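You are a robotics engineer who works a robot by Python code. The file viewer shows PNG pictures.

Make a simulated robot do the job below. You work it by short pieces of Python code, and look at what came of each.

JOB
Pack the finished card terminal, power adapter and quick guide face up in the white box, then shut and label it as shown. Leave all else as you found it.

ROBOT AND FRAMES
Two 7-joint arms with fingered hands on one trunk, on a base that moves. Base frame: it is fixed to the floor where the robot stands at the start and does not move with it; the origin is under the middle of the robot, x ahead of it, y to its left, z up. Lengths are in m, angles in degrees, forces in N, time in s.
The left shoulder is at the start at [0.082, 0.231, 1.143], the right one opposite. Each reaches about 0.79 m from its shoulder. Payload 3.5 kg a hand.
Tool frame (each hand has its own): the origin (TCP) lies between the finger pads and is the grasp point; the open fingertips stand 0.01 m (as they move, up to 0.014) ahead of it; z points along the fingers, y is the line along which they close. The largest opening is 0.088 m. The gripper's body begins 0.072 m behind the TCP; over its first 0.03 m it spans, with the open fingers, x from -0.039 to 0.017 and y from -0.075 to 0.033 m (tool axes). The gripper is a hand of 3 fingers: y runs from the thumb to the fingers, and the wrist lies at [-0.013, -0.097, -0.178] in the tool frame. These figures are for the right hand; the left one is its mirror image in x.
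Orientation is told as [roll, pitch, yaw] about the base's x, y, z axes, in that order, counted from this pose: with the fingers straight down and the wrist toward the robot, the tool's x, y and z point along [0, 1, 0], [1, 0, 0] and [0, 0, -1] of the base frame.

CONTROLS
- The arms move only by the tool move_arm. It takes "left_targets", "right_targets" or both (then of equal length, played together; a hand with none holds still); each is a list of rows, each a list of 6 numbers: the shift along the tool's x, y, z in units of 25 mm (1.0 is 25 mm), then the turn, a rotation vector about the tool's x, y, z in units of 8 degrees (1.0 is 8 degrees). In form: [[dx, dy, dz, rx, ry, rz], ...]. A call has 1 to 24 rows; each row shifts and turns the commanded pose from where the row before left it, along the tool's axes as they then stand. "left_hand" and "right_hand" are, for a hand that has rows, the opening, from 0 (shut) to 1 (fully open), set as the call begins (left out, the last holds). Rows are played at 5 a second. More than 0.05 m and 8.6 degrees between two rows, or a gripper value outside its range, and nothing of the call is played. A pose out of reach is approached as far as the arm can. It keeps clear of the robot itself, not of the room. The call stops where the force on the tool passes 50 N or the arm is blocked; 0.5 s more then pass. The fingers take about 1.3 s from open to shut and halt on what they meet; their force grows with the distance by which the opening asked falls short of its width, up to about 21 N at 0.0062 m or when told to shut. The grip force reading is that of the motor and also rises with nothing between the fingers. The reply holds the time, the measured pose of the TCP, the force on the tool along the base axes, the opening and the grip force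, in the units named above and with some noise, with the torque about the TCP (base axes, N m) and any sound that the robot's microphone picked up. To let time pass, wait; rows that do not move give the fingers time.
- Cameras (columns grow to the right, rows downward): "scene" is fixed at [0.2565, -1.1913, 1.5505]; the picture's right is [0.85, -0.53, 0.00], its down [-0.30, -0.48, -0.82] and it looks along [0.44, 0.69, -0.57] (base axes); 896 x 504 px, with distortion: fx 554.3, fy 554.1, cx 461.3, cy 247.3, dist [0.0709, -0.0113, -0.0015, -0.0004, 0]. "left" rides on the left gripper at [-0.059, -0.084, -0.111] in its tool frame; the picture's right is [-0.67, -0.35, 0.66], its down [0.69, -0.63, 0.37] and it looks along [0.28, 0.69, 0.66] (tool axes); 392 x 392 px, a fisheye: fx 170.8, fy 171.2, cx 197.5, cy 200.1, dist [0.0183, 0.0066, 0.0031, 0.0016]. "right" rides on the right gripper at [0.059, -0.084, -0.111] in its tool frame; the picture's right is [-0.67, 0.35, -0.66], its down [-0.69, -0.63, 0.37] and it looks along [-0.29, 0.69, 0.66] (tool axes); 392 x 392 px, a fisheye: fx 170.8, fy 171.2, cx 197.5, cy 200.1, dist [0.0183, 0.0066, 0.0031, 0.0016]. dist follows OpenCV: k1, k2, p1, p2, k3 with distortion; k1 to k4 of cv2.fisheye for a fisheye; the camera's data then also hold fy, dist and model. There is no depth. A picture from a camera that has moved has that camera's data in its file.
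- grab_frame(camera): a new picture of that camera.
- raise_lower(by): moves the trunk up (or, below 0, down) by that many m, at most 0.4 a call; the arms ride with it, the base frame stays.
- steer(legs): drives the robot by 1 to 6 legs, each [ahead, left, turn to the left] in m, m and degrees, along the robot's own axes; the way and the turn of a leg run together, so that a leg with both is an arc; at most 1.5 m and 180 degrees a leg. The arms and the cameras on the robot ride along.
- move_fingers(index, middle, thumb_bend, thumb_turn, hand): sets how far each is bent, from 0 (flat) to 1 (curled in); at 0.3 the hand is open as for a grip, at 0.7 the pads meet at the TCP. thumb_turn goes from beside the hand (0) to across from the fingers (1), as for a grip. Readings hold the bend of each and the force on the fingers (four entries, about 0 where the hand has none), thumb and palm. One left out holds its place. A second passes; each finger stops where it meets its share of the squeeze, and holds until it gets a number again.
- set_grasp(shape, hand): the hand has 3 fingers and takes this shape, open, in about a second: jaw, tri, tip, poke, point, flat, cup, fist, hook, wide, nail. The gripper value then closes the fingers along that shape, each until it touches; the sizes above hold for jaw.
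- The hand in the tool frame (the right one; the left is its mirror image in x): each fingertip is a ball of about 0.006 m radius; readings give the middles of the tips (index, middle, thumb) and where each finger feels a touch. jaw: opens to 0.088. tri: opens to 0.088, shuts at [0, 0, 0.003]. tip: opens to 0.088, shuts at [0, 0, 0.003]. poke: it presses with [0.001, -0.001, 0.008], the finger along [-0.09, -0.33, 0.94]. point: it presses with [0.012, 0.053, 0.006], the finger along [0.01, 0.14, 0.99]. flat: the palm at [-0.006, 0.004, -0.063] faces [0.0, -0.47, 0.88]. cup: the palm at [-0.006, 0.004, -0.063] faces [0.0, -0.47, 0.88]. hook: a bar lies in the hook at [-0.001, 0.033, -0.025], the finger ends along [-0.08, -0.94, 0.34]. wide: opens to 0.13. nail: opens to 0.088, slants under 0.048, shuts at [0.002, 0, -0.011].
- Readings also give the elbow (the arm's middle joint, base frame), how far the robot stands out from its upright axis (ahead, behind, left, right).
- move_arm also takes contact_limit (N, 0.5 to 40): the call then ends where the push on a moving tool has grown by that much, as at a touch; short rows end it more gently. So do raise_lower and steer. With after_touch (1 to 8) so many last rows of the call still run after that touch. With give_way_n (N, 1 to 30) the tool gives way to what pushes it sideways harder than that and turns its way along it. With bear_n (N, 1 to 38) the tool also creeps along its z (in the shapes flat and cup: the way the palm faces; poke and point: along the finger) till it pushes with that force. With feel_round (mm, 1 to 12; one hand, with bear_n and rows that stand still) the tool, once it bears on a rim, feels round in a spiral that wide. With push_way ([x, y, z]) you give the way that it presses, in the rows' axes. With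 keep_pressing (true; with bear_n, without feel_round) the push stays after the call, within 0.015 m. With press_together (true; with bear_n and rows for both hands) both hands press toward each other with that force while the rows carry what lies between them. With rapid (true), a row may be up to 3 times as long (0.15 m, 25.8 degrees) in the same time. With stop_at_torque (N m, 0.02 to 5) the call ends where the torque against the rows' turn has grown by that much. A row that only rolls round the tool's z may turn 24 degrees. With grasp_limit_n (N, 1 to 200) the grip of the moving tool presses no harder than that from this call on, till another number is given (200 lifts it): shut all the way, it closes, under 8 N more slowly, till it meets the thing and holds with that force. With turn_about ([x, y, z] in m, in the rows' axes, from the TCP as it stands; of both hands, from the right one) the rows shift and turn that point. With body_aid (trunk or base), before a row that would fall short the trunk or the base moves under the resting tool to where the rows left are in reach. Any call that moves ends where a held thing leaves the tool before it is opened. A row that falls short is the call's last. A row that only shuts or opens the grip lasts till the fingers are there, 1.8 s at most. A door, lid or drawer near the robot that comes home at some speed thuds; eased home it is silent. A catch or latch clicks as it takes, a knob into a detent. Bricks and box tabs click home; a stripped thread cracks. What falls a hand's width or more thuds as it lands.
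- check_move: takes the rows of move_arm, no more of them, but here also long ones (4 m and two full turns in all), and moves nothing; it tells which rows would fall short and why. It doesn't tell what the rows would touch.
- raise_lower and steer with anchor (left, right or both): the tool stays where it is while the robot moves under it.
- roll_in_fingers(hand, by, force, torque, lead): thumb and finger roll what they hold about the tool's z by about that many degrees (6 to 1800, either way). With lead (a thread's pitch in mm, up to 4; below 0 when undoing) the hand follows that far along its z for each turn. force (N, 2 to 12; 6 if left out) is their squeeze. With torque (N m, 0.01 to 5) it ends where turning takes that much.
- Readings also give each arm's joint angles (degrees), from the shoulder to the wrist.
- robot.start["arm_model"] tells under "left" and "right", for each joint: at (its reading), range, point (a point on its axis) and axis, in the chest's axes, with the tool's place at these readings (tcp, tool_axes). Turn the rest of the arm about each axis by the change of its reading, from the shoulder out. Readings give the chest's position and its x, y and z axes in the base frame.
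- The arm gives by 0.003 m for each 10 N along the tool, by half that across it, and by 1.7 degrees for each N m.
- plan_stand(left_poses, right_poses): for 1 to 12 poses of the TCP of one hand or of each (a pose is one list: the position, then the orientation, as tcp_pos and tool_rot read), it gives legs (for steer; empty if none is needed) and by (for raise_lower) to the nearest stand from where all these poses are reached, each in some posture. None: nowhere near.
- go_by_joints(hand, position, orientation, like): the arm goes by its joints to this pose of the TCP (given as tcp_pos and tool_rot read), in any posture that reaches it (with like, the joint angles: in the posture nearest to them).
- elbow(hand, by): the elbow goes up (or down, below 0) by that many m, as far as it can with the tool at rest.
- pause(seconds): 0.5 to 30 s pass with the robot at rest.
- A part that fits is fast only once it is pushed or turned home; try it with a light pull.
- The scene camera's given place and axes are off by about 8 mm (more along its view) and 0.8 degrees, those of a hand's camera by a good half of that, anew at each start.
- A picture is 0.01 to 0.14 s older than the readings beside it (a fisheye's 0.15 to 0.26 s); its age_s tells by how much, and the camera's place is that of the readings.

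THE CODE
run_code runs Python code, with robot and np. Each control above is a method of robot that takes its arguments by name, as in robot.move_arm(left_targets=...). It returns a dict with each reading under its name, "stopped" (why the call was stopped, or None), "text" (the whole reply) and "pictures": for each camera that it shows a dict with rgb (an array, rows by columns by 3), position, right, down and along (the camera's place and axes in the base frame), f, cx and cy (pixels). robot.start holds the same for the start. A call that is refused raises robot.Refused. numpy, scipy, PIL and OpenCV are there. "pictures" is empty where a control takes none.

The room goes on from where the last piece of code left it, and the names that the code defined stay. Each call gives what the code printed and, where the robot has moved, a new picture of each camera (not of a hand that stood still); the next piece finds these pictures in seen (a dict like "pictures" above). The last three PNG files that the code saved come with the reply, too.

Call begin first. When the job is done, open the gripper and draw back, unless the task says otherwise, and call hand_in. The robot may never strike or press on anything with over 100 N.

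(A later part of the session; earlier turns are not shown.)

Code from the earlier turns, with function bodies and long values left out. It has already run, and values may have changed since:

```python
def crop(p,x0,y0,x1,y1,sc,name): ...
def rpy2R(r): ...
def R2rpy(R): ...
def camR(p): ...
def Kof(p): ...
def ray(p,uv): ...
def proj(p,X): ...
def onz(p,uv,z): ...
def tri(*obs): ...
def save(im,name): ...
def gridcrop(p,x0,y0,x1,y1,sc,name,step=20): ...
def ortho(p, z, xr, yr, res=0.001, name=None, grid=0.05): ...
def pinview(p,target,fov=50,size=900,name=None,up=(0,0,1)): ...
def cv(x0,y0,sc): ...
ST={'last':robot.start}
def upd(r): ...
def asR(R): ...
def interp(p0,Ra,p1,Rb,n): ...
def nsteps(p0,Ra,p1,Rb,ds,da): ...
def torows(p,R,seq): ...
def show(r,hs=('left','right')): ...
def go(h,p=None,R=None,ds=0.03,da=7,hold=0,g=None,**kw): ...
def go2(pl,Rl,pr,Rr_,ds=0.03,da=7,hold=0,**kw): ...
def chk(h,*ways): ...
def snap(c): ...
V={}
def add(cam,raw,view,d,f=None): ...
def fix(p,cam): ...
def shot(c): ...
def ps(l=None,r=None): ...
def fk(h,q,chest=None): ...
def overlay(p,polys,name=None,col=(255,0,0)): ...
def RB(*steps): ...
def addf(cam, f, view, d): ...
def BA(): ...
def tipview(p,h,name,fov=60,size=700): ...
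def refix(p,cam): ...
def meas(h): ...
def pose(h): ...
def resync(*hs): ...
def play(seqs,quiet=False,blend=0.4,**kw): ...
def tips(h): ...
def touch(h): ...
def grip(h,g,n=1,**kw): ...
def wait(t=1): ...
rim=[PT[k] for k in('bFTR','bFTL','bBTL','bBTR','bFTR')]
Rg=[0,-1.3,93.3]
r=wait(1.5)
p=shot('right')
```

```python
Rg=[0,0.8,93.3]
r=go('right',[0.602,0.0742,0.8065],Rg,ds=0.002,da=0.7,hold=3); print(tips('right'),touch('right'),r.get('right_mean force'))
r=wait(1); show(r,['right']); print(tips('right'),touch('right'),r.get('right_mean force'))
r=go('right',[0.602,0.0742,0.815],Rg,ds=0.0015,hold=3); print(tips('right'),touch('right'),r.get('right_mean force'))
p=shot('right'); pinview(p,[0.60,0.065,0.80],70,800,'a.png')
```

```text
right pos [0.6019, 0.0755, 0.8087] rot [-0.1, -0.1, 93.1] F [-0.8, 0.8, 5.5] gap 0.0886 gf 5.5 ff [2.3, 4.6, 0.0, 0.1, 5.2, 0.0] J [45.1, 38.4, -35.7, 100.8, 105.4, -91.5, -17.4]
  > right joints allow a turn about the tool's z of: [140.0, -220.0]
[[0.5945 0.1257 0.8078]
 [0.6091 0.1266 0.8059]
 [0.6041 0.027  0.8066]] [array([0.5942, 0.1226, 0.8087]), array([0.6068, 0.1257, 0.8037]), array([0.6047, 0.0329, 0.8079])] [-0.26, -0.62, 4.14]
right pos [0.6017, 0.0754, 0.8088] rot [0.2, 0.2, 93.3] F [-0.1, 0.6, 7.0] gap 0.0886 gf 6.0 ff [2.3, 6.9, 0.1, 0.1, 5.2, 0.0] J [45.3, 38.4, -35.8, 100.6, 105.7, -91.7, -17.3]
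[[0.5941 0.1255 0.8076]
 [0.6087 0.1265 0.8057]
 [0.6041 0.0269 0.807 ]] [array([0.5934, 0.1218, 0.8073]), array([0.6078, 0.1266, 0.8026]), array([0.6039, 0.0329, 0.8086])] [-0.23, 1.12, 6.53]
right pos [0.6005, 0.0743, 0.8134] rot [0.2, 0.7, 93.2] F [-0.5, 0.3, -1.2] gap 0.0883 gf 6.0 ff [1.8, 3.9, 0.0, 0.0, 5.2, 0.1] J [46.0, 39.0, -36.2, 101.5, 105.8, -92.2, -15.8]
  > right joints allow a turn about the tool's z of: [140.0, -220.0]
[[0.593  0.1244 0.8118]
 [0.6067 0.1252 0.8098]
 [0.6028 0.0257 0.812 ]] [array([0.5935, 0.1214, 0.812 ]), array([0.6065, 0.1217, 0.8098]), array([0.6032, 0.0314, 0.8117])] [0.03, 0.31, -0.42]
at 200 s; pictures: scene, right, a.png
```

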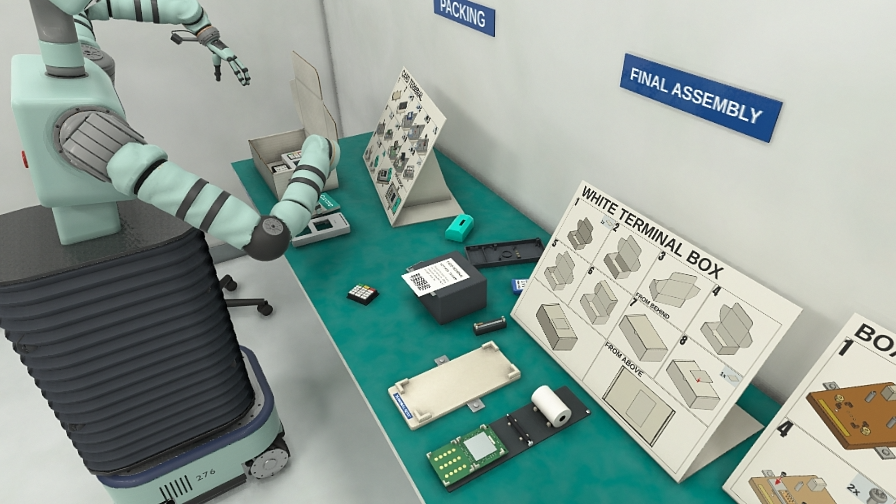

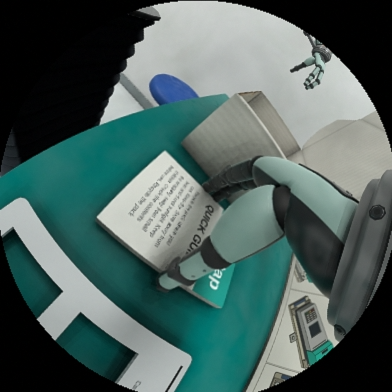

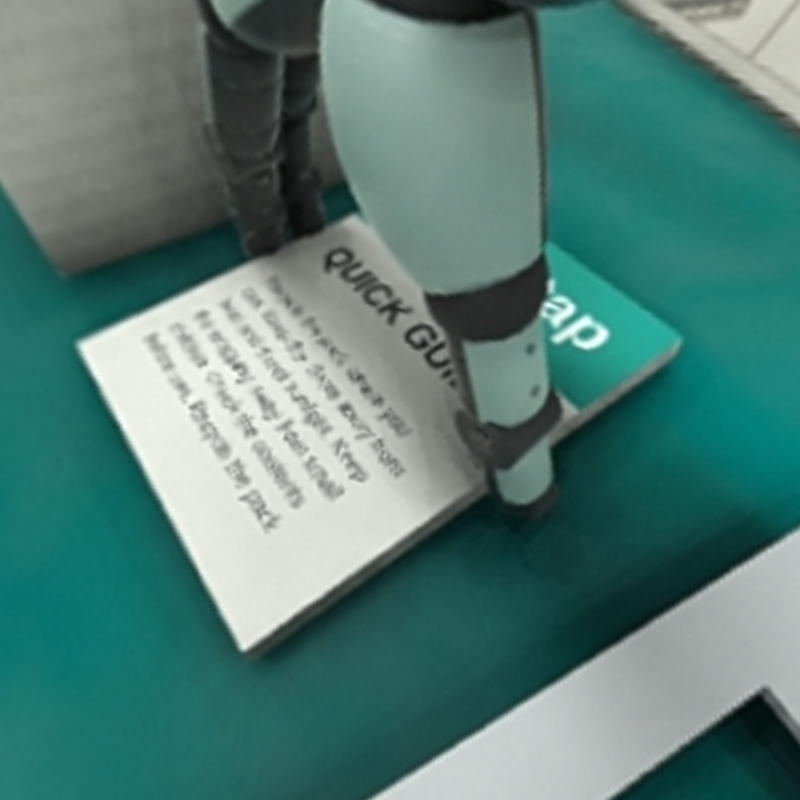

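```python
r=go('right',[0.602,0.072,0.84],Rg,ds=0.004,hold=3); r=wait(2); show(r,['right']); print(r['right_touch'],r.get('right_mean force'))
p=shot('right'); pinview(p,meas('right')[0],80,800,'a.png')
sc=shot('scene'); pinview(sc,meas('right')[0],14,800,'b.png')
```

```text
right pos [0.6031, 0.0727, 0.8401] rot [0.2, 0.7, 93.2] F [0.8, -1.0, -0.7] gap 0.0893 gf 6.2 ff [2.2, 3.4, 0.0, 0.1, 5.1, 0.0] J [48.7, 41.2, -36.0, 103.6, 109.3, -93.6, -12.6]
  > right joints allow a turn about the tool's z of: [140.0, -230.0]
right pos [0.6031, 0.0727, 0.84] rot [0.2, 0.7, 93.2] F [0.9, -0.2, -1.0] gap 0.0861 gf 6.1 ff [2.4, 3.2, 0.0, 0.0, 5.5, 0.0] J [48.7, 41.2, -36.0, 103.6, 109.3, -93.5, -12.6]
[[0.005, 0.0457, 0.0016], [-0.009, 0.0466, 0.0034], [0.0, -0.0447, 0.0025]] [0.04, -0.04, -0.69]
at 205 s; pictures: scene, right, a.png, b.png
```

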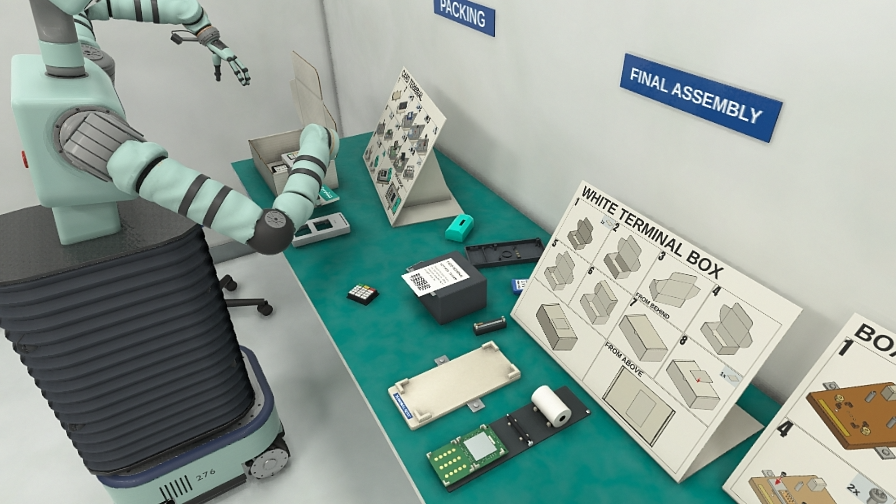

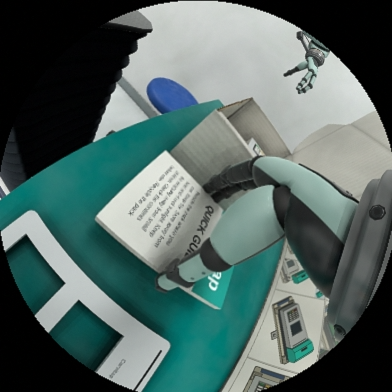

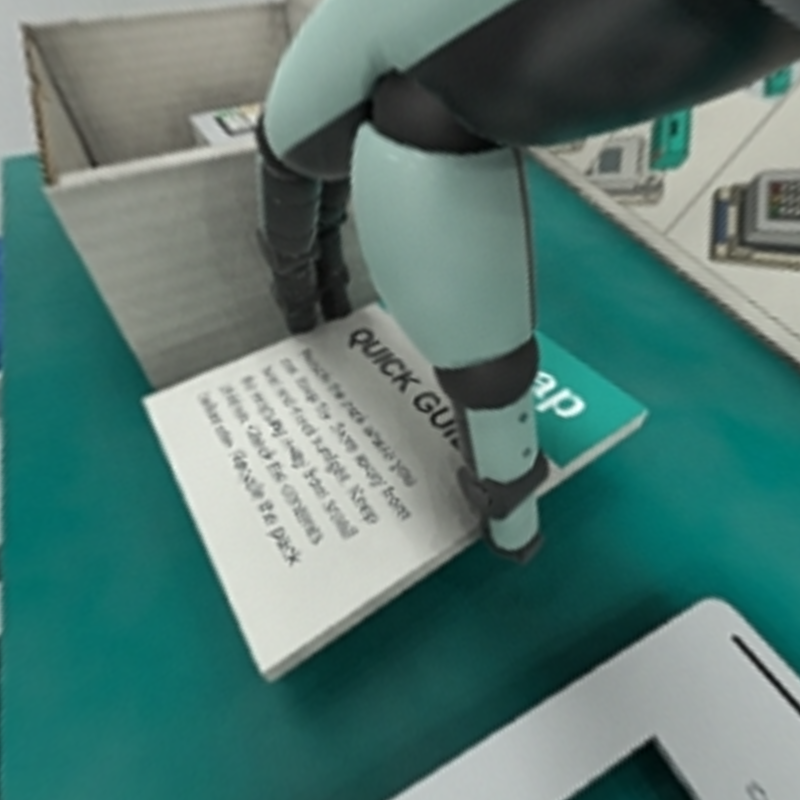

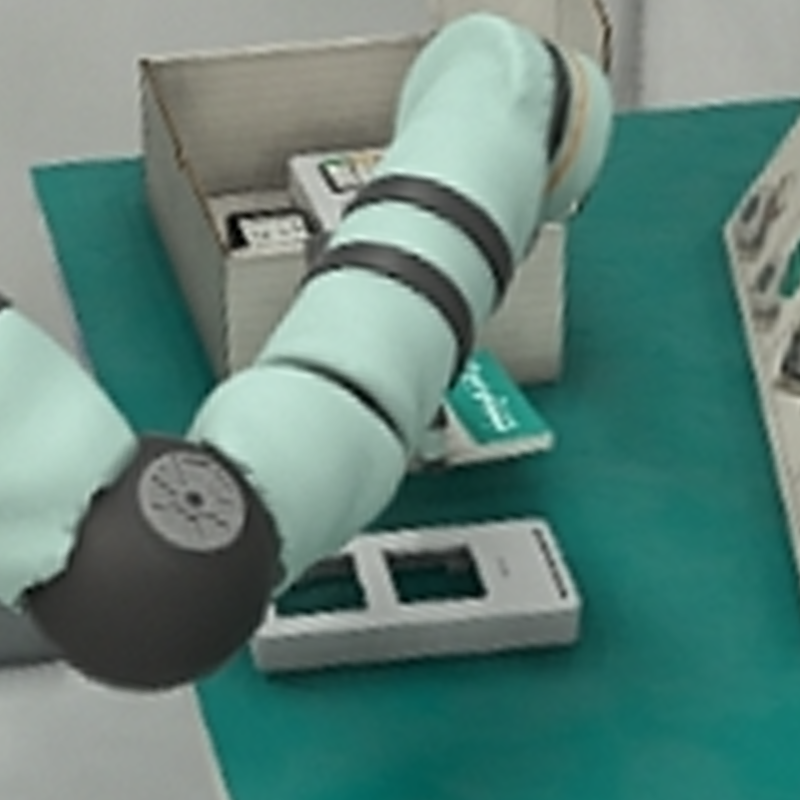

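```python
r=go('right',[0.602,0.07,0.905],Rg,ds=0.008,quiet=True)
r=go('right',[0.605,0.22,0.91],[0,0.8,45],ds=0.012,da=4,quiet=True)
r=go('right',[0.630,0.306,0.905],[0,0.8,-2],ds=0.012,da=4,hold=2); print(r['right_touch'])
p=shot('left'); q=pinview(p,[0.62,0.29,0.88],50,900); overlay(q,[rim],'a.png')
p=shot('right'); ortho(p,meas('right')[0][2]-0.002,(0.52,0.74),(0.13,0.43),0.0004,'b.png',0.02)
```

```text
right pos [0.6305, 0.3057, 0.9054] rot [-0.1, 0.7, -2.2] F [-0.1, 0.6, -0.2] gap 0.0852 gf 6.0 ff [1.9, 3.5, 0.0, 0.1, 5.6, 0.0] J [80.0, 1.6, -57.8, 84.0, 72.8, -129.4, 127.6]
  > right joints allow a turn about the tool's z of: [30.0, -140.0]
[[0.0044, 0.0463, 0.0033], [-0.0091, 0.0459, 0.003], [-0.0008, -0.0445, 0.0022]]
at 213 s; pictures: scene, right, a.png, b.png
```

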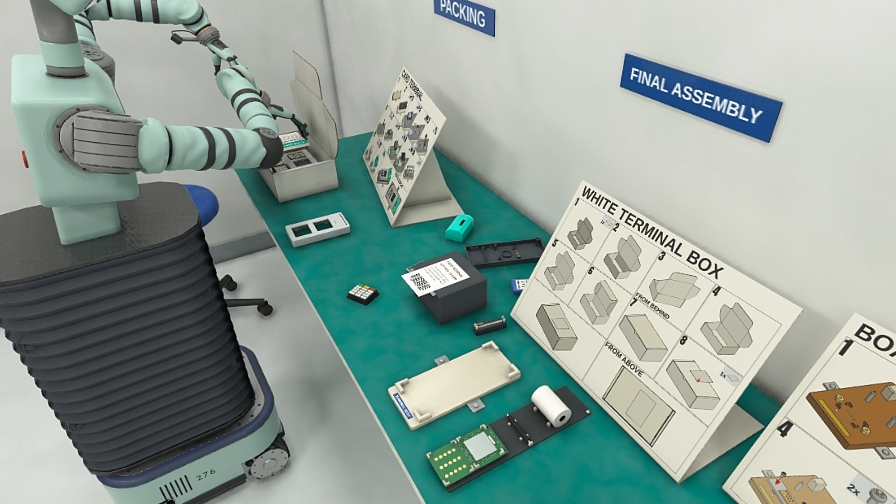

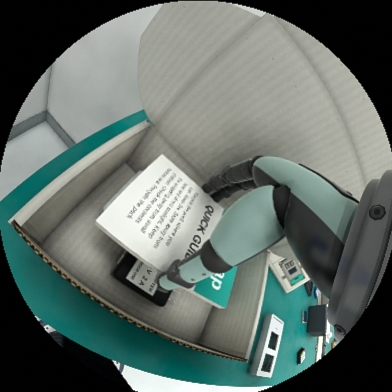

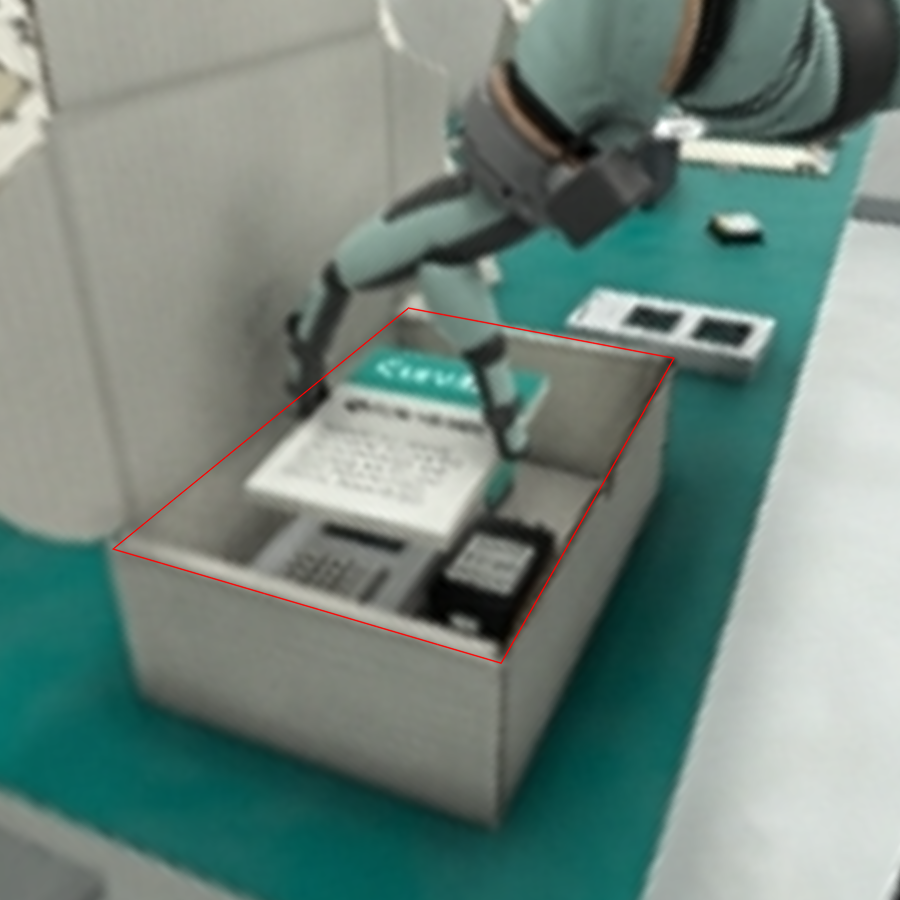

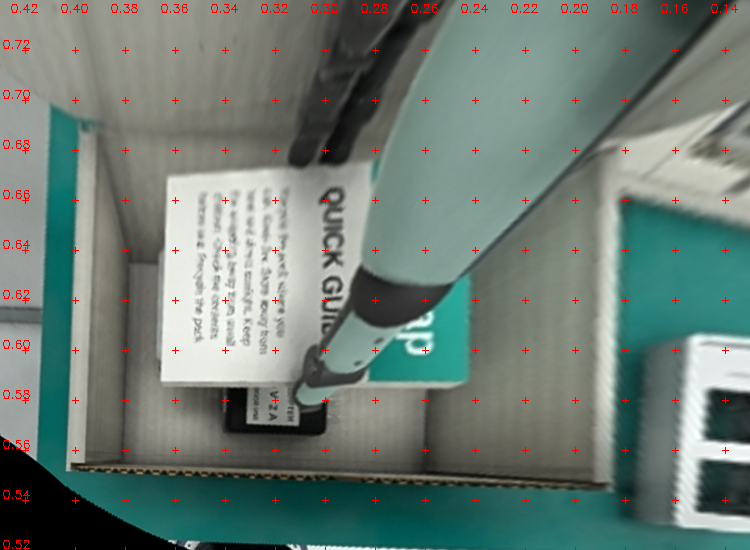

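```python
Rg=[0,0.8,-2]
r=go('right',[0.634,0.307,0.862],Rg,ds=0.008,hold=1,quiet=True)
r=go('right',[0.634,0.307,0.836],Rg,ds=0.0015,contact_limit=2.5); print(touch('right'))
if meas('right')[0][2]<0.847:
    r=grip('right',0.80,2); r=wait(0.5); show(r,['right']); print(r['right_fingertips'])
p=shot('left'); q=pinview(p,[0.62,0.29,0.86],40,900); overlay(q,[rim],'a.png')
p=shot('right'); pinview(p,meas('right')[0],100,800,'b.png')
```

```text
right pos [0.6339, 0.3071, 0.8556] rot [0.0, 0.7, -2.2] F [-0.2, -0.1, 0.0] gap 0.0692 gf 0.0 ff [0.0, 0.1, 0.0, 0.0, 0.0, 0.1] J [76.4, 1.2, -62.4, 80.5, 64.5, -119.7, 123.3]
STOPPED: stopped in row 5 (right hand): the held thing left the tool; the commanded pose is now the measured one
  > right joints allow a turn about the tool's z of: [40.0, -140.0]
  > stopped in row 5 (right hand): the held thing left the tool; the commanded pose is now the measured one
[]
at 217 s; pictures: scene, right, a.png, b.png
```

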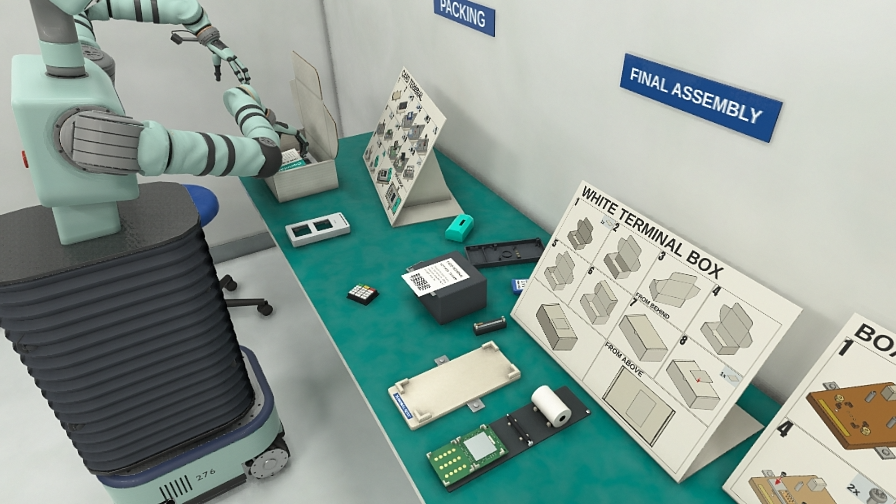

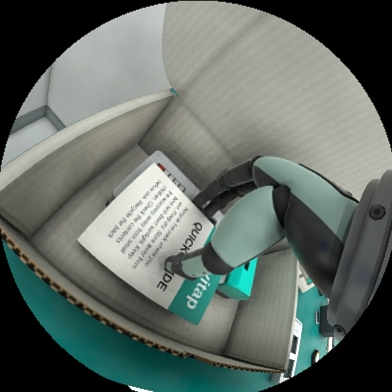

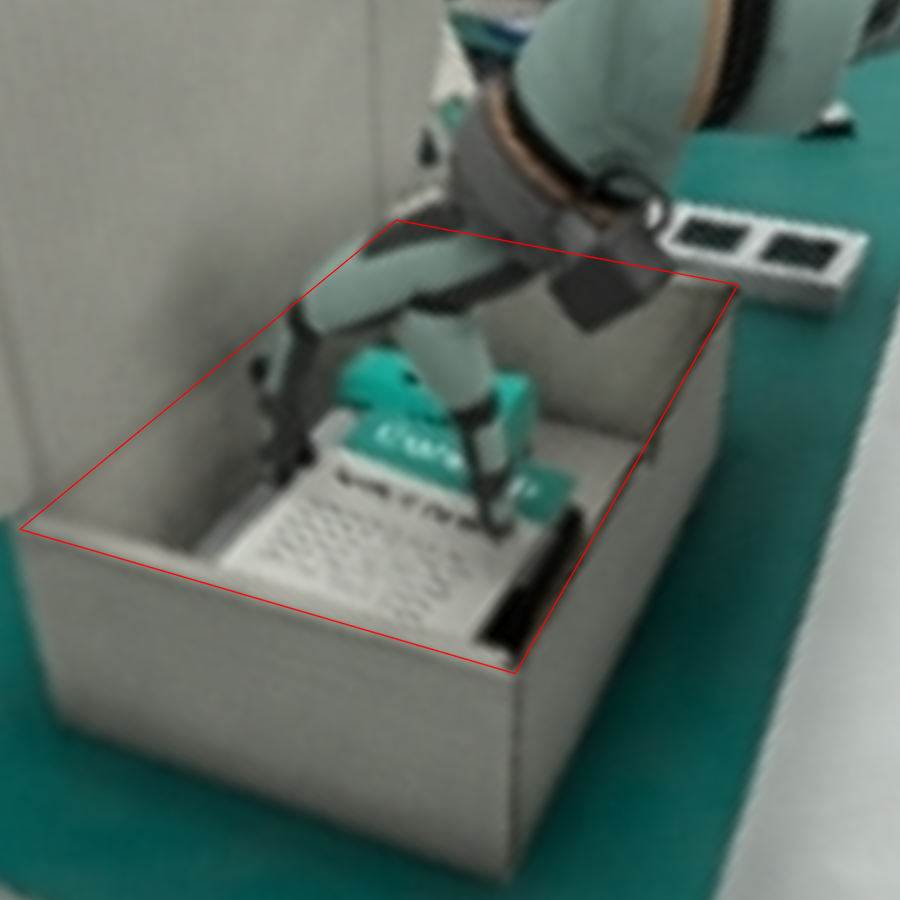

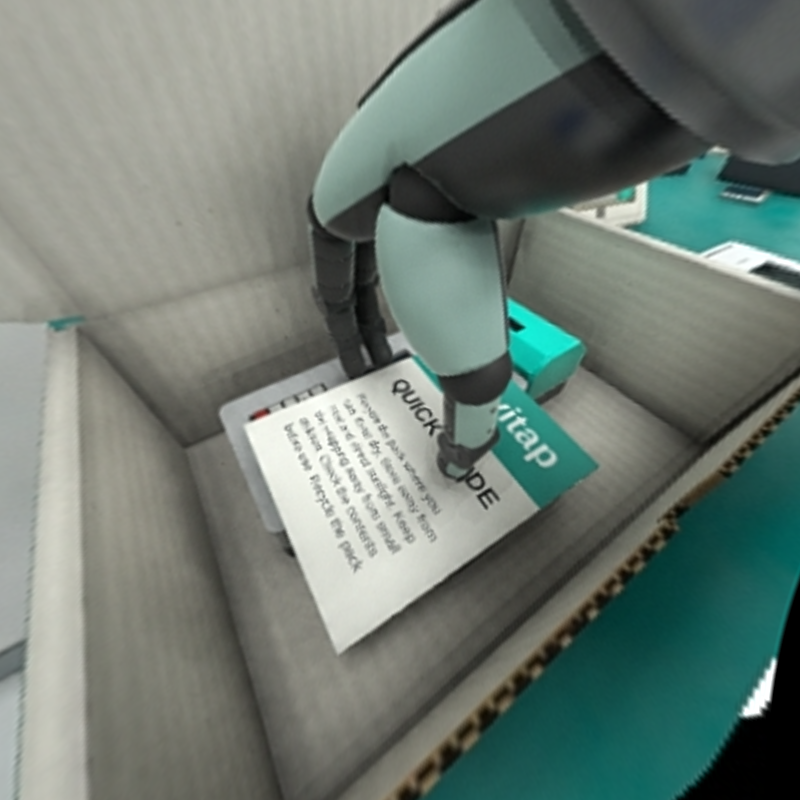

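```python
r=go('right',[0.63,0.30,0.91],[0,0,-2],ds=0.01,quiet=True)
r=upd(robot.set_grasp(shape='jaw',hand='right')); grip('right',1.0,1,grasp_limit_n=200)
r=go('right',[0.61,0.22,0.95],[0,0,35],hold=2)
p=shot('right'); V['k1']=p; ortho(p,0.838,(0.52,0.74),(0.13,0.43),0.0004,'a.png',0.02)
p=shot('left'); q=pinview(p,[0.62,0.29,0.86],40,900); overlay(q,[rim],'b.png')
```

```text
right pos [0.6098, 0.2199, 0.9526] rot [-0.3, -0.1, 35.4] F [-0.9, -1.0, -1.1] gap 0.0824 gf 0.1 ff [0.0, 0.0, 0.0, 0.0, 0.0, 0.1] J [71.7, 23.3, -47.4, 112.0, 79.8, -113.8, 84.1]
  > right joints allow a turn about the tool's z of: [80.0, -130.0]
at 223 s; pictures: scene, right, a.png, b.png
```

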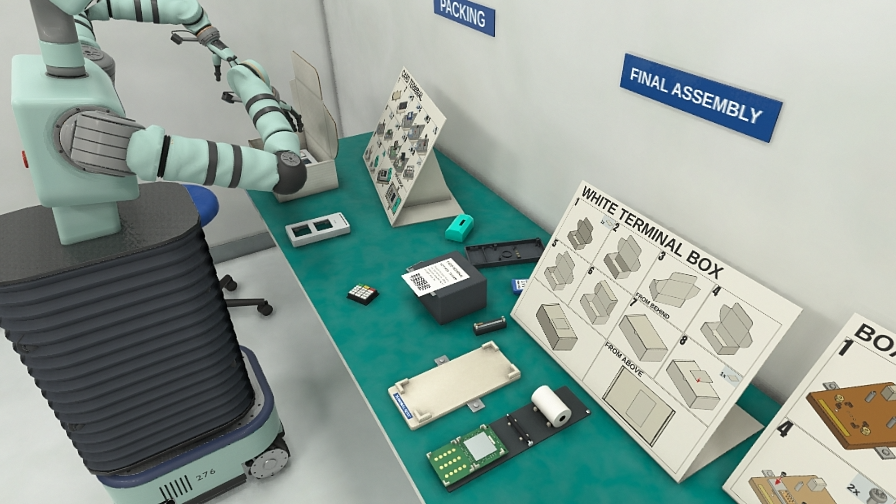

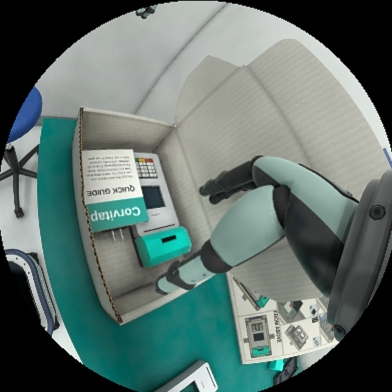

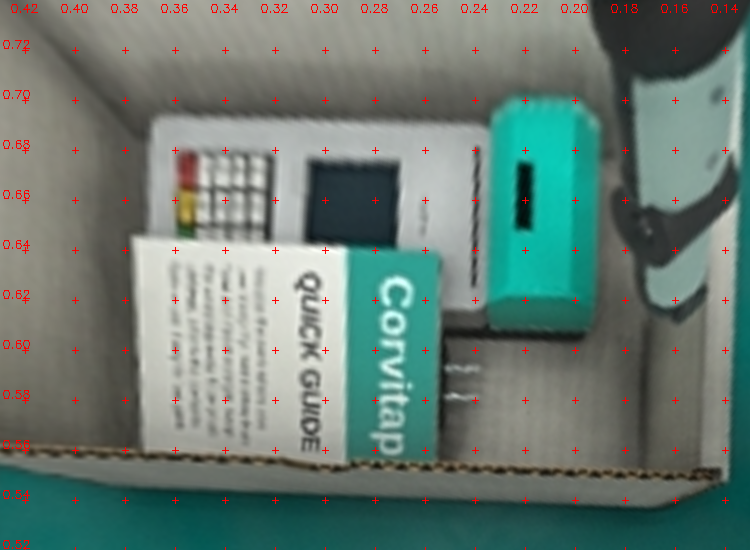

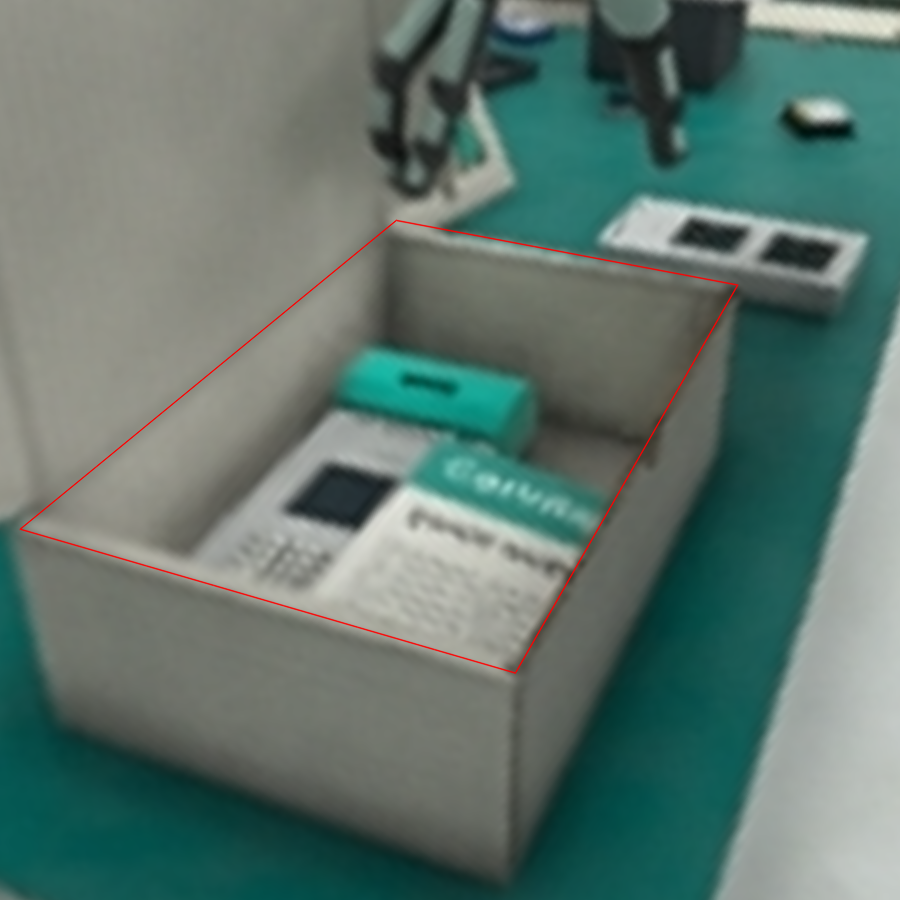

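```python
Rp=RB(('y',-1.0),('z',88),('y',-12))
grip('right',0.65,1)
r=go('right',[0.612,0.312,0.92],Rp,hold=1)
r=go('right',[0.612,0.312,0.865],Rp,ds=0.01,hold=1,quiet=True)
r=go('right',[0.612,0.312,0.835],Rp,ds=0.0015,contact_limit=2); print(tips('right'),touch('right'))
p=shot('left'); q=pinview(p,[0.62,0.29,0.87],45,900); overlay(q,[rim],'a.png')
```

```text
right pos [0.6132, 0.3124, 0.9197] rot [-12.0, -1.5, 88.1] F [-0.3, 0.0, -0.4] gap 0.0576 gf 0.0 ff [0.1, 0.0, 0.0, 0.0, 0.1, 0.0] J [73.6, 12.8, -49.6, 91.5, 82.4, -85.2, 11.5]
  > right joints allow a turn about the tool's z of: [90.0, -90.0]
right pos [0.6117, 0.3113, 0.8521] rot [-12.0, -1.4, 88.1] F [-0.4, 0.0, 0.3] gap 0.0578 gf 0.1 ff [0.1, 0.0, 0.0, 0.0, 0.7, 0.0] J [66.4, 11.6, -53.1, 88.7, 74.7, -77.9, 5.1]
STOPPED: stopped in row 12 (right hand): the force on the tool changed by as much as was asked; the commanded pose now lies on the row's line, as far along as the tool got
  > right joints allow a turn about the tool's z of: [80.0, -80.0]
  > stopped in row 12 (right hand): the force on the tool changed by as much as was asked; the commanded pose now lies on the row's line, as far along as the tool got
[[0.6087 0.3462 0.8491]
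 [0.6223 0.3455 0.8519]
 [0.6113 0.277  0.8484]] [None, None, array([0.6094, 0.2715, 0.8419])]
at 231 s; pictures: scene, right, a.png
```

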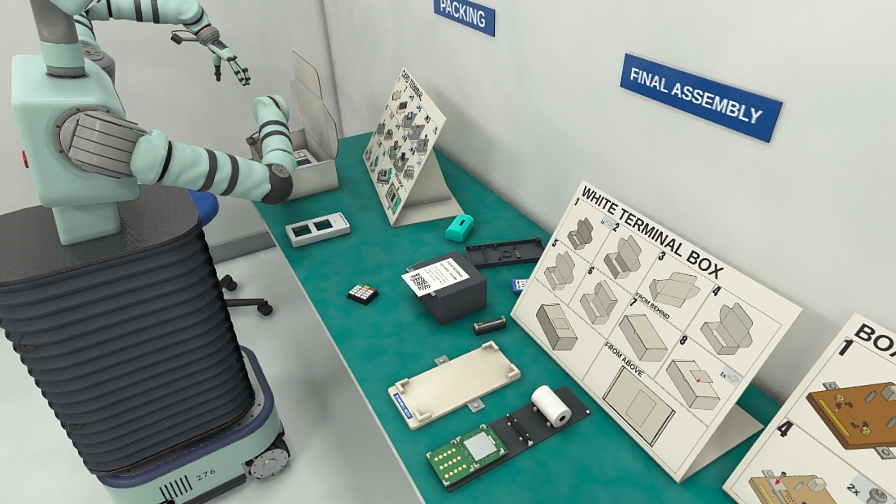

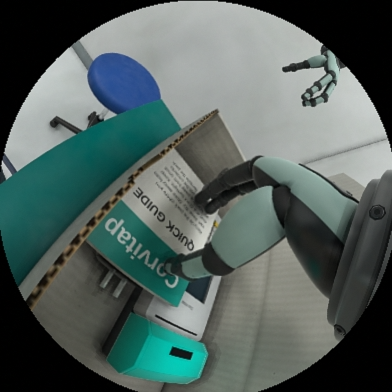

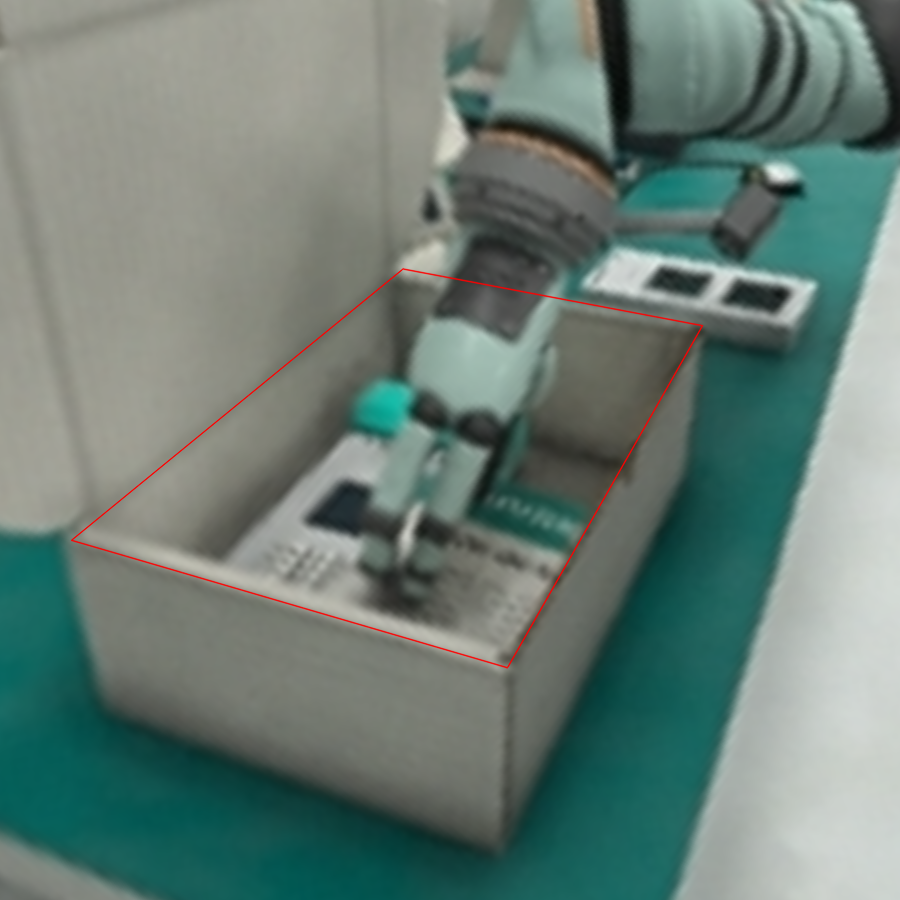

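```python
Rp=RB(('y',0.0),('z',88),('y',-12))
r=go('right',[0.612,0.3115,0.8515],Rp,hold=4,bear_n=2.5); print(tips('right'),touch('right'))
z=meas('right')[0][2]
r=go('right',[0.637,0.311,z+0.001],Rp,ds=0.002,hold=1,bear_n=2.5); print(tips('right'),touch('right'))
p=shot('right'); ortho(p,0.842,(0.52,0.74),(0.13,0.43),0.0004,'a.png',0.02)
```

```text
right pos [0.6118, 0.3111, 0.8516] rot [-12.1, -0.5, 88.0] F [0.4, -0.6, 2.5] gap 0.0577 gf 0.1 ff [0.7, 0.1, 0.0, 0.0, 1.6, 0.1] J [66.8, 11.5, -53.4, 88.4, 74.8, -78.5, 5.5]
  > right joints allow a turn about the tool's z of: [80.0, -80.0]
[[0.6088 0.346  0.848 ]
 [0.6224 0.3453 0.8509]
 [0.6113 0.2767 0.8485]] [array([0.6069, 0.3485, 0.8406]), None, array([0.6094, 0.2708, 0.8409])]
right pos [0.636, 0.3115, 0.8542] rot [-11.8, -0.4, 88.1] F [-0.4, 0.6, 1.7] gap 0.0589 gf 0.0 ff [2.7, 0.0, 0.0, 0.1, 0.1, 0.1] J [69.2, 10.5, -51.9, 82.0, 77.8, -77.3, 0.4]
  > right joints allow a turn about the tool's z of: [90.0, -70.0]
[[0.633  0.346  0.8492]
 [0.6466 0.3457 0.8533]
 [0.6356 0.2771 0.8511]] [array([0.6308, 0.349 , 0.8432]), None, None]
at 236 s; pictures: scene, right, a.png
```

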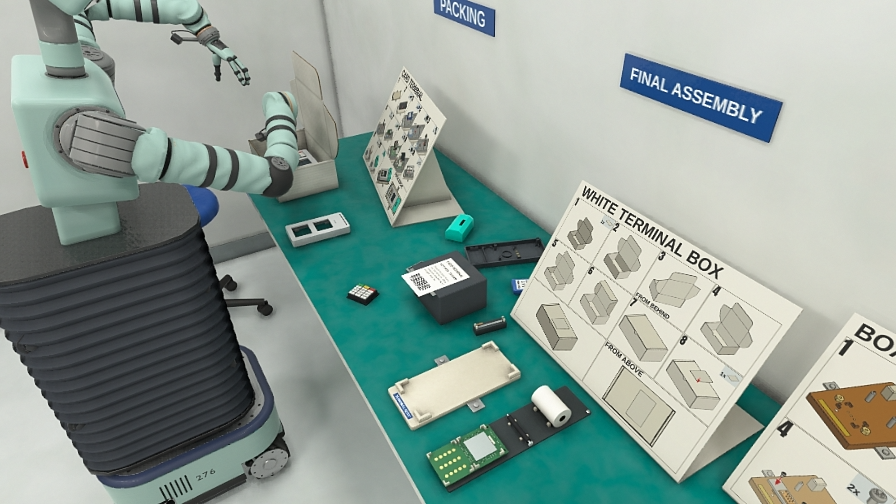

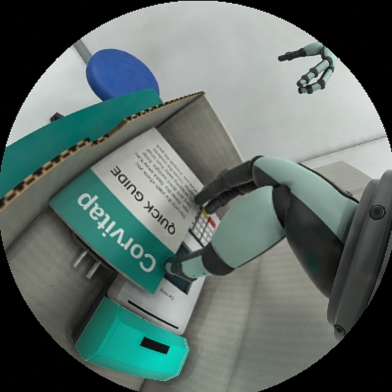

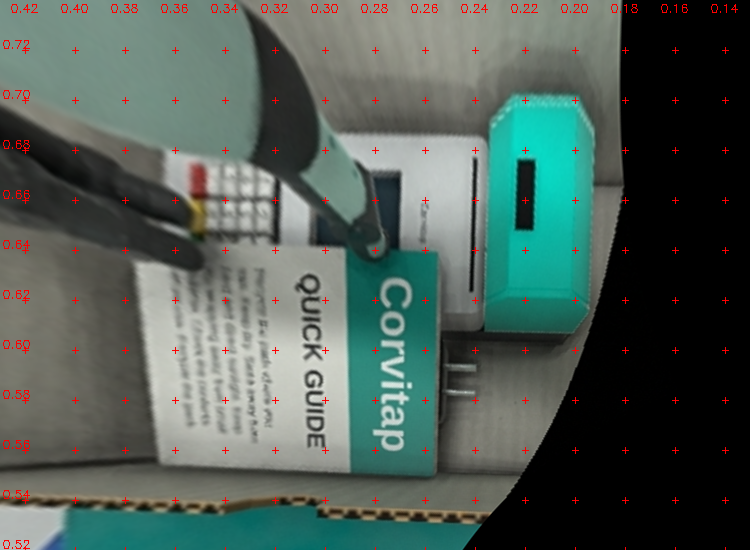

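```python
r=go('right',[0.625,0.31,0.92],Rp,ds=0.012,quiet=True)
r=go('right',[0.52,0.30,0.95],[0,25,-2],quiet=True)
r=upd(robot.set_grasp(shape='flat',hand='right')); print(r['right_fingertips'],r['right_bend']); show(r,['right']); print(tips('right'))
p=shot('left'); q=pinview(p,[0.56,0.29,0.93],55,900); overlay(q,[rim]+[[t] for t in tips('right')],'a.png')
sc=shot('scene'); pinview(sc,meas('right')[0],16,800,'b.png')
```

```text
[[0.0091, 0.0764, -0.0147], [-0.0093, 0.0872, -0.0148], [0.0396, 0.0441, -0.0372]] [0.04, 0.02, 0.34, 0.12]
right pos [0.5205, 0.3007, 0.9511] rot [-0.2, 24.7, -2.0] F [-0.2, -0.5, -0.8] gap 0.0 gf 0.1 ff [0.1, 0.0, 0.0, 0.0, 0.0, 0.0] J [100.3, 11.8, -68.4, 93.1, 117.6, -120.3, 142.2]
[[0.5963 0.3072 0.9325]
 [0.6055 0.2885 0.9281]
 [0.5774 0.3385 0.9663]]
at 241 s; pictures: scene, right, a.png, b.png
```

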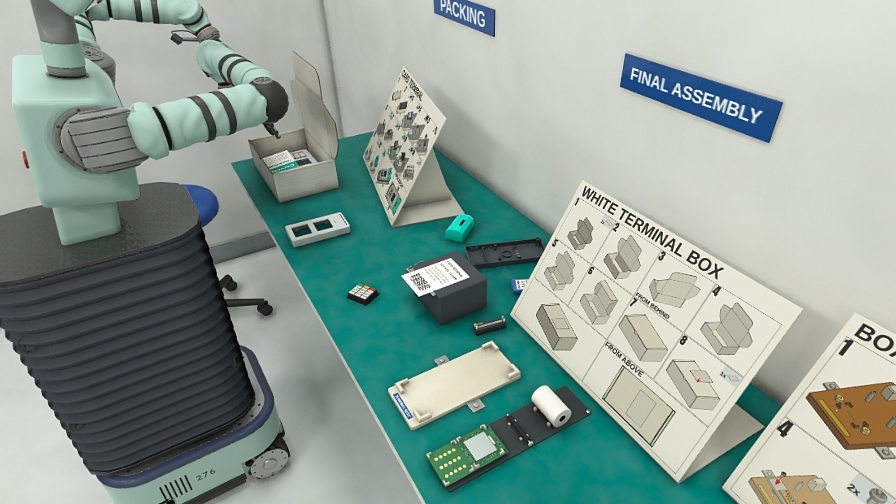

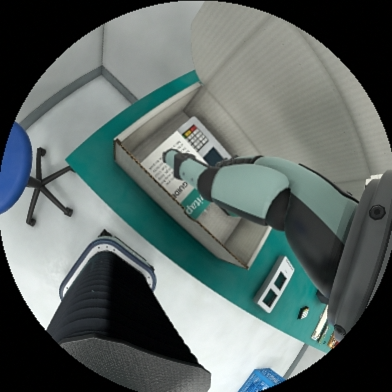

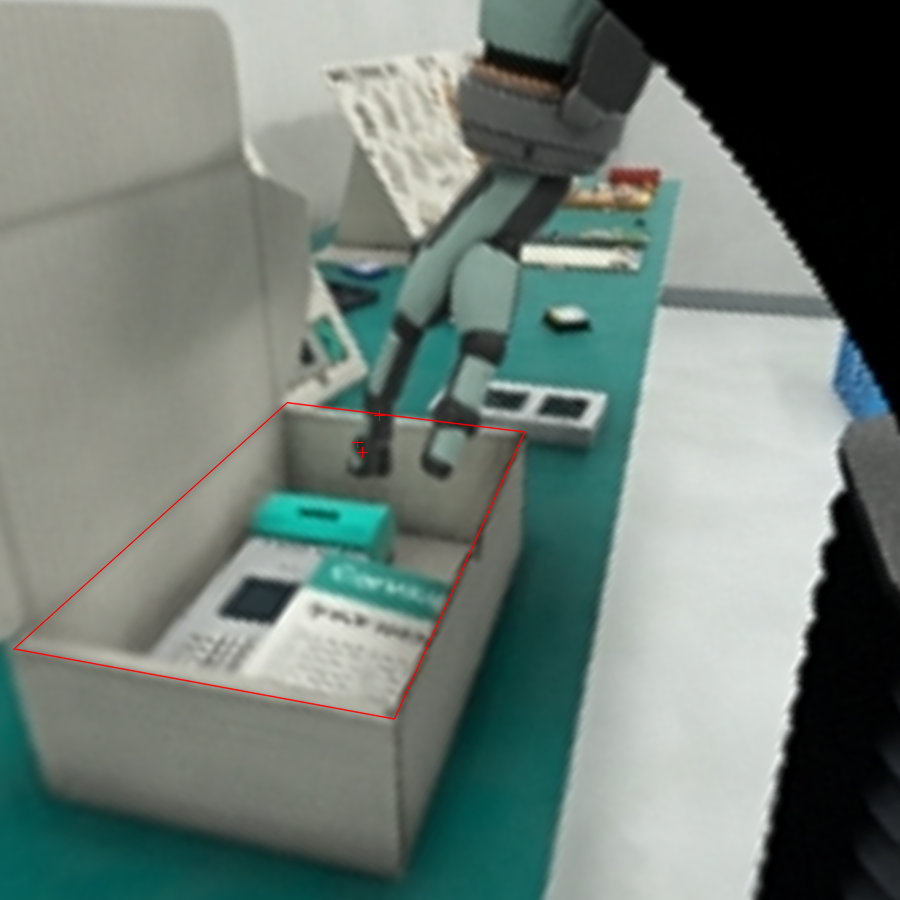

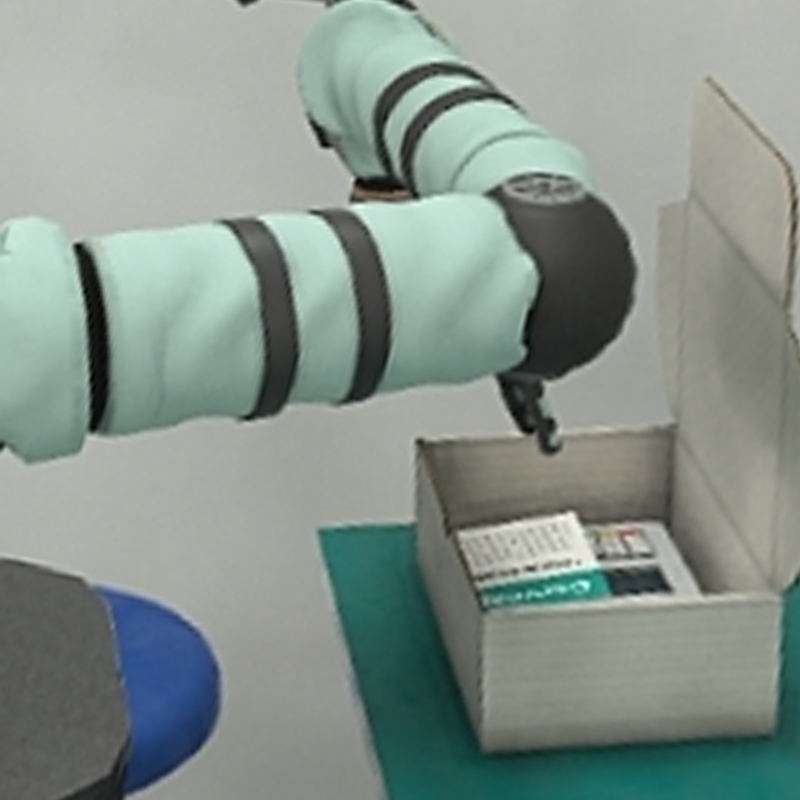

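```python
r=go('right',[0.52,0.315,0.915],[0,8,-2],hold=4); print(r['right_fingertips'],r['right_bend']); print(tips('right'))
p=shot('left'); q=pinview(p,[0.56,0.29,0.92],50,900); overlay(q,[rim]+[[t] for t in tips('right')],'a.png')
```

```text
right pos [0.5204, 0.3143, 0.9141] rot [0.1, 7.8, -1.8] F [-0.5, -0.6, 0.5] gap 0.0 gf 0.1 ff [0.1, 0.0, 0.0, 0.0, 0.0, 0.0] J [102.0, 7.2, -77.5, 98.4, 101.8, -119.8, 153.2]
  > right joints allow a turn about the tool's z of: [20.0, -180.0]
[[0.0098, 0.0792, -0.018], [-0.0088, 0.089, -0.0166], [0.0336, 0.0481, -0.0387]] [0.0, 0.0, 0.7, 0.0]
[[0.6016 0.3215 0.9212]
 [0.6105 0.3026 0.9185]
 [0.5743 0.3462 0.946 ]]
at 243 s; pictures: scene, right, a.png
```

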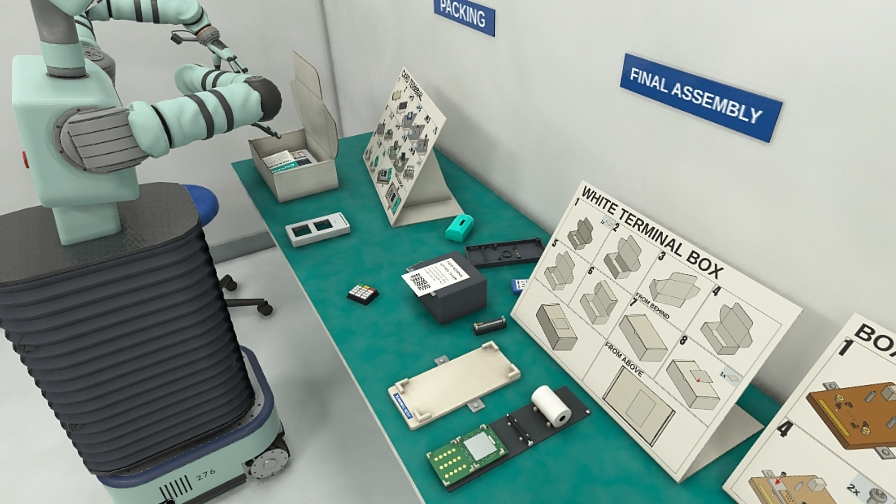

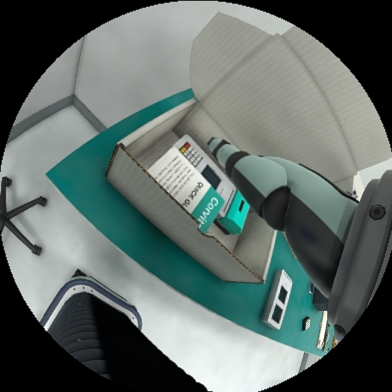

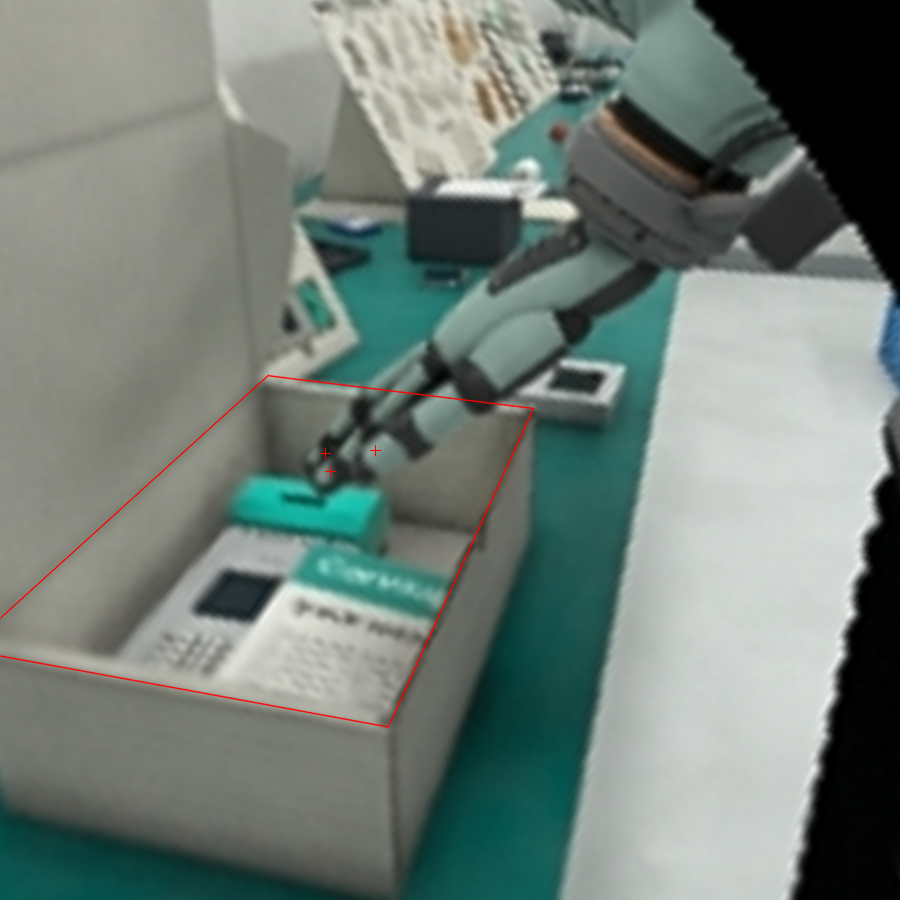

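```python
def at(R,pt,X): return np.array(X)-asR(R)@np.array(pt)
ft=np.array(ST['last']['right_fingertips']); mid=ft[:2].mean(0)
Rp=RB(('y',15),('x',-10),('z',-2)); print(ft@Rp.T)
r=go('right',at(Rp,mid,[0.613,0.315,0.88]),Rp,ds=0.01,hold=1,quiet=True)
r=go('right',at(Rp,mid,[0.613,0.315,0.838]),Rp,ds=0.002,contact_limit=2); print(tips('right'),touch('right'))
p=shot('left'); q=pinview(p,[0.58,0.29,0.88],45,900); overlay(q,[rim]+[[t] for t in tips('right')],'a.png')
```

```text
[[ 0.0814  0.0063 -0.0048]
 [ 0.0899 -0.013  -0.0054]
 [ 0.0577  0.0354  0.0187]]
right pos [0.5274, 0.318, 0.8521] rot [-10.2, 14.3, -4.3] F [0.1, 0.6, 2.8] gap 0.0 gf 0.1 ff [0.3, 2.5, 0.0, 0.0, 0.0, 0.0] J [96.6, -1.0, -81.1, 81.6, 103.4, -119.8, 142.2]
STOPPED: stopped in row 19 (right hand): the force on the tool changed by as much as was asked; the commanded pose now lies on the row's line, as far along as the tool got
  > right joints allow a turn about the tool's z of: [20.0, -150.0]
  > stopped in row 19 (right hand): the force on the tool changed by as much as was asked; the commanded pose now lies on the row's line, as far along as the tool got
[[0.6063 0.3246 0.8463]
 [0.6181 0.3048 0.8473]
 [0.5848 0.3537 0.8714]] [None, array([0.6179, 0.3051, 0.8428]), None]
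at 248 s; pictures: scene, right, a.png
```

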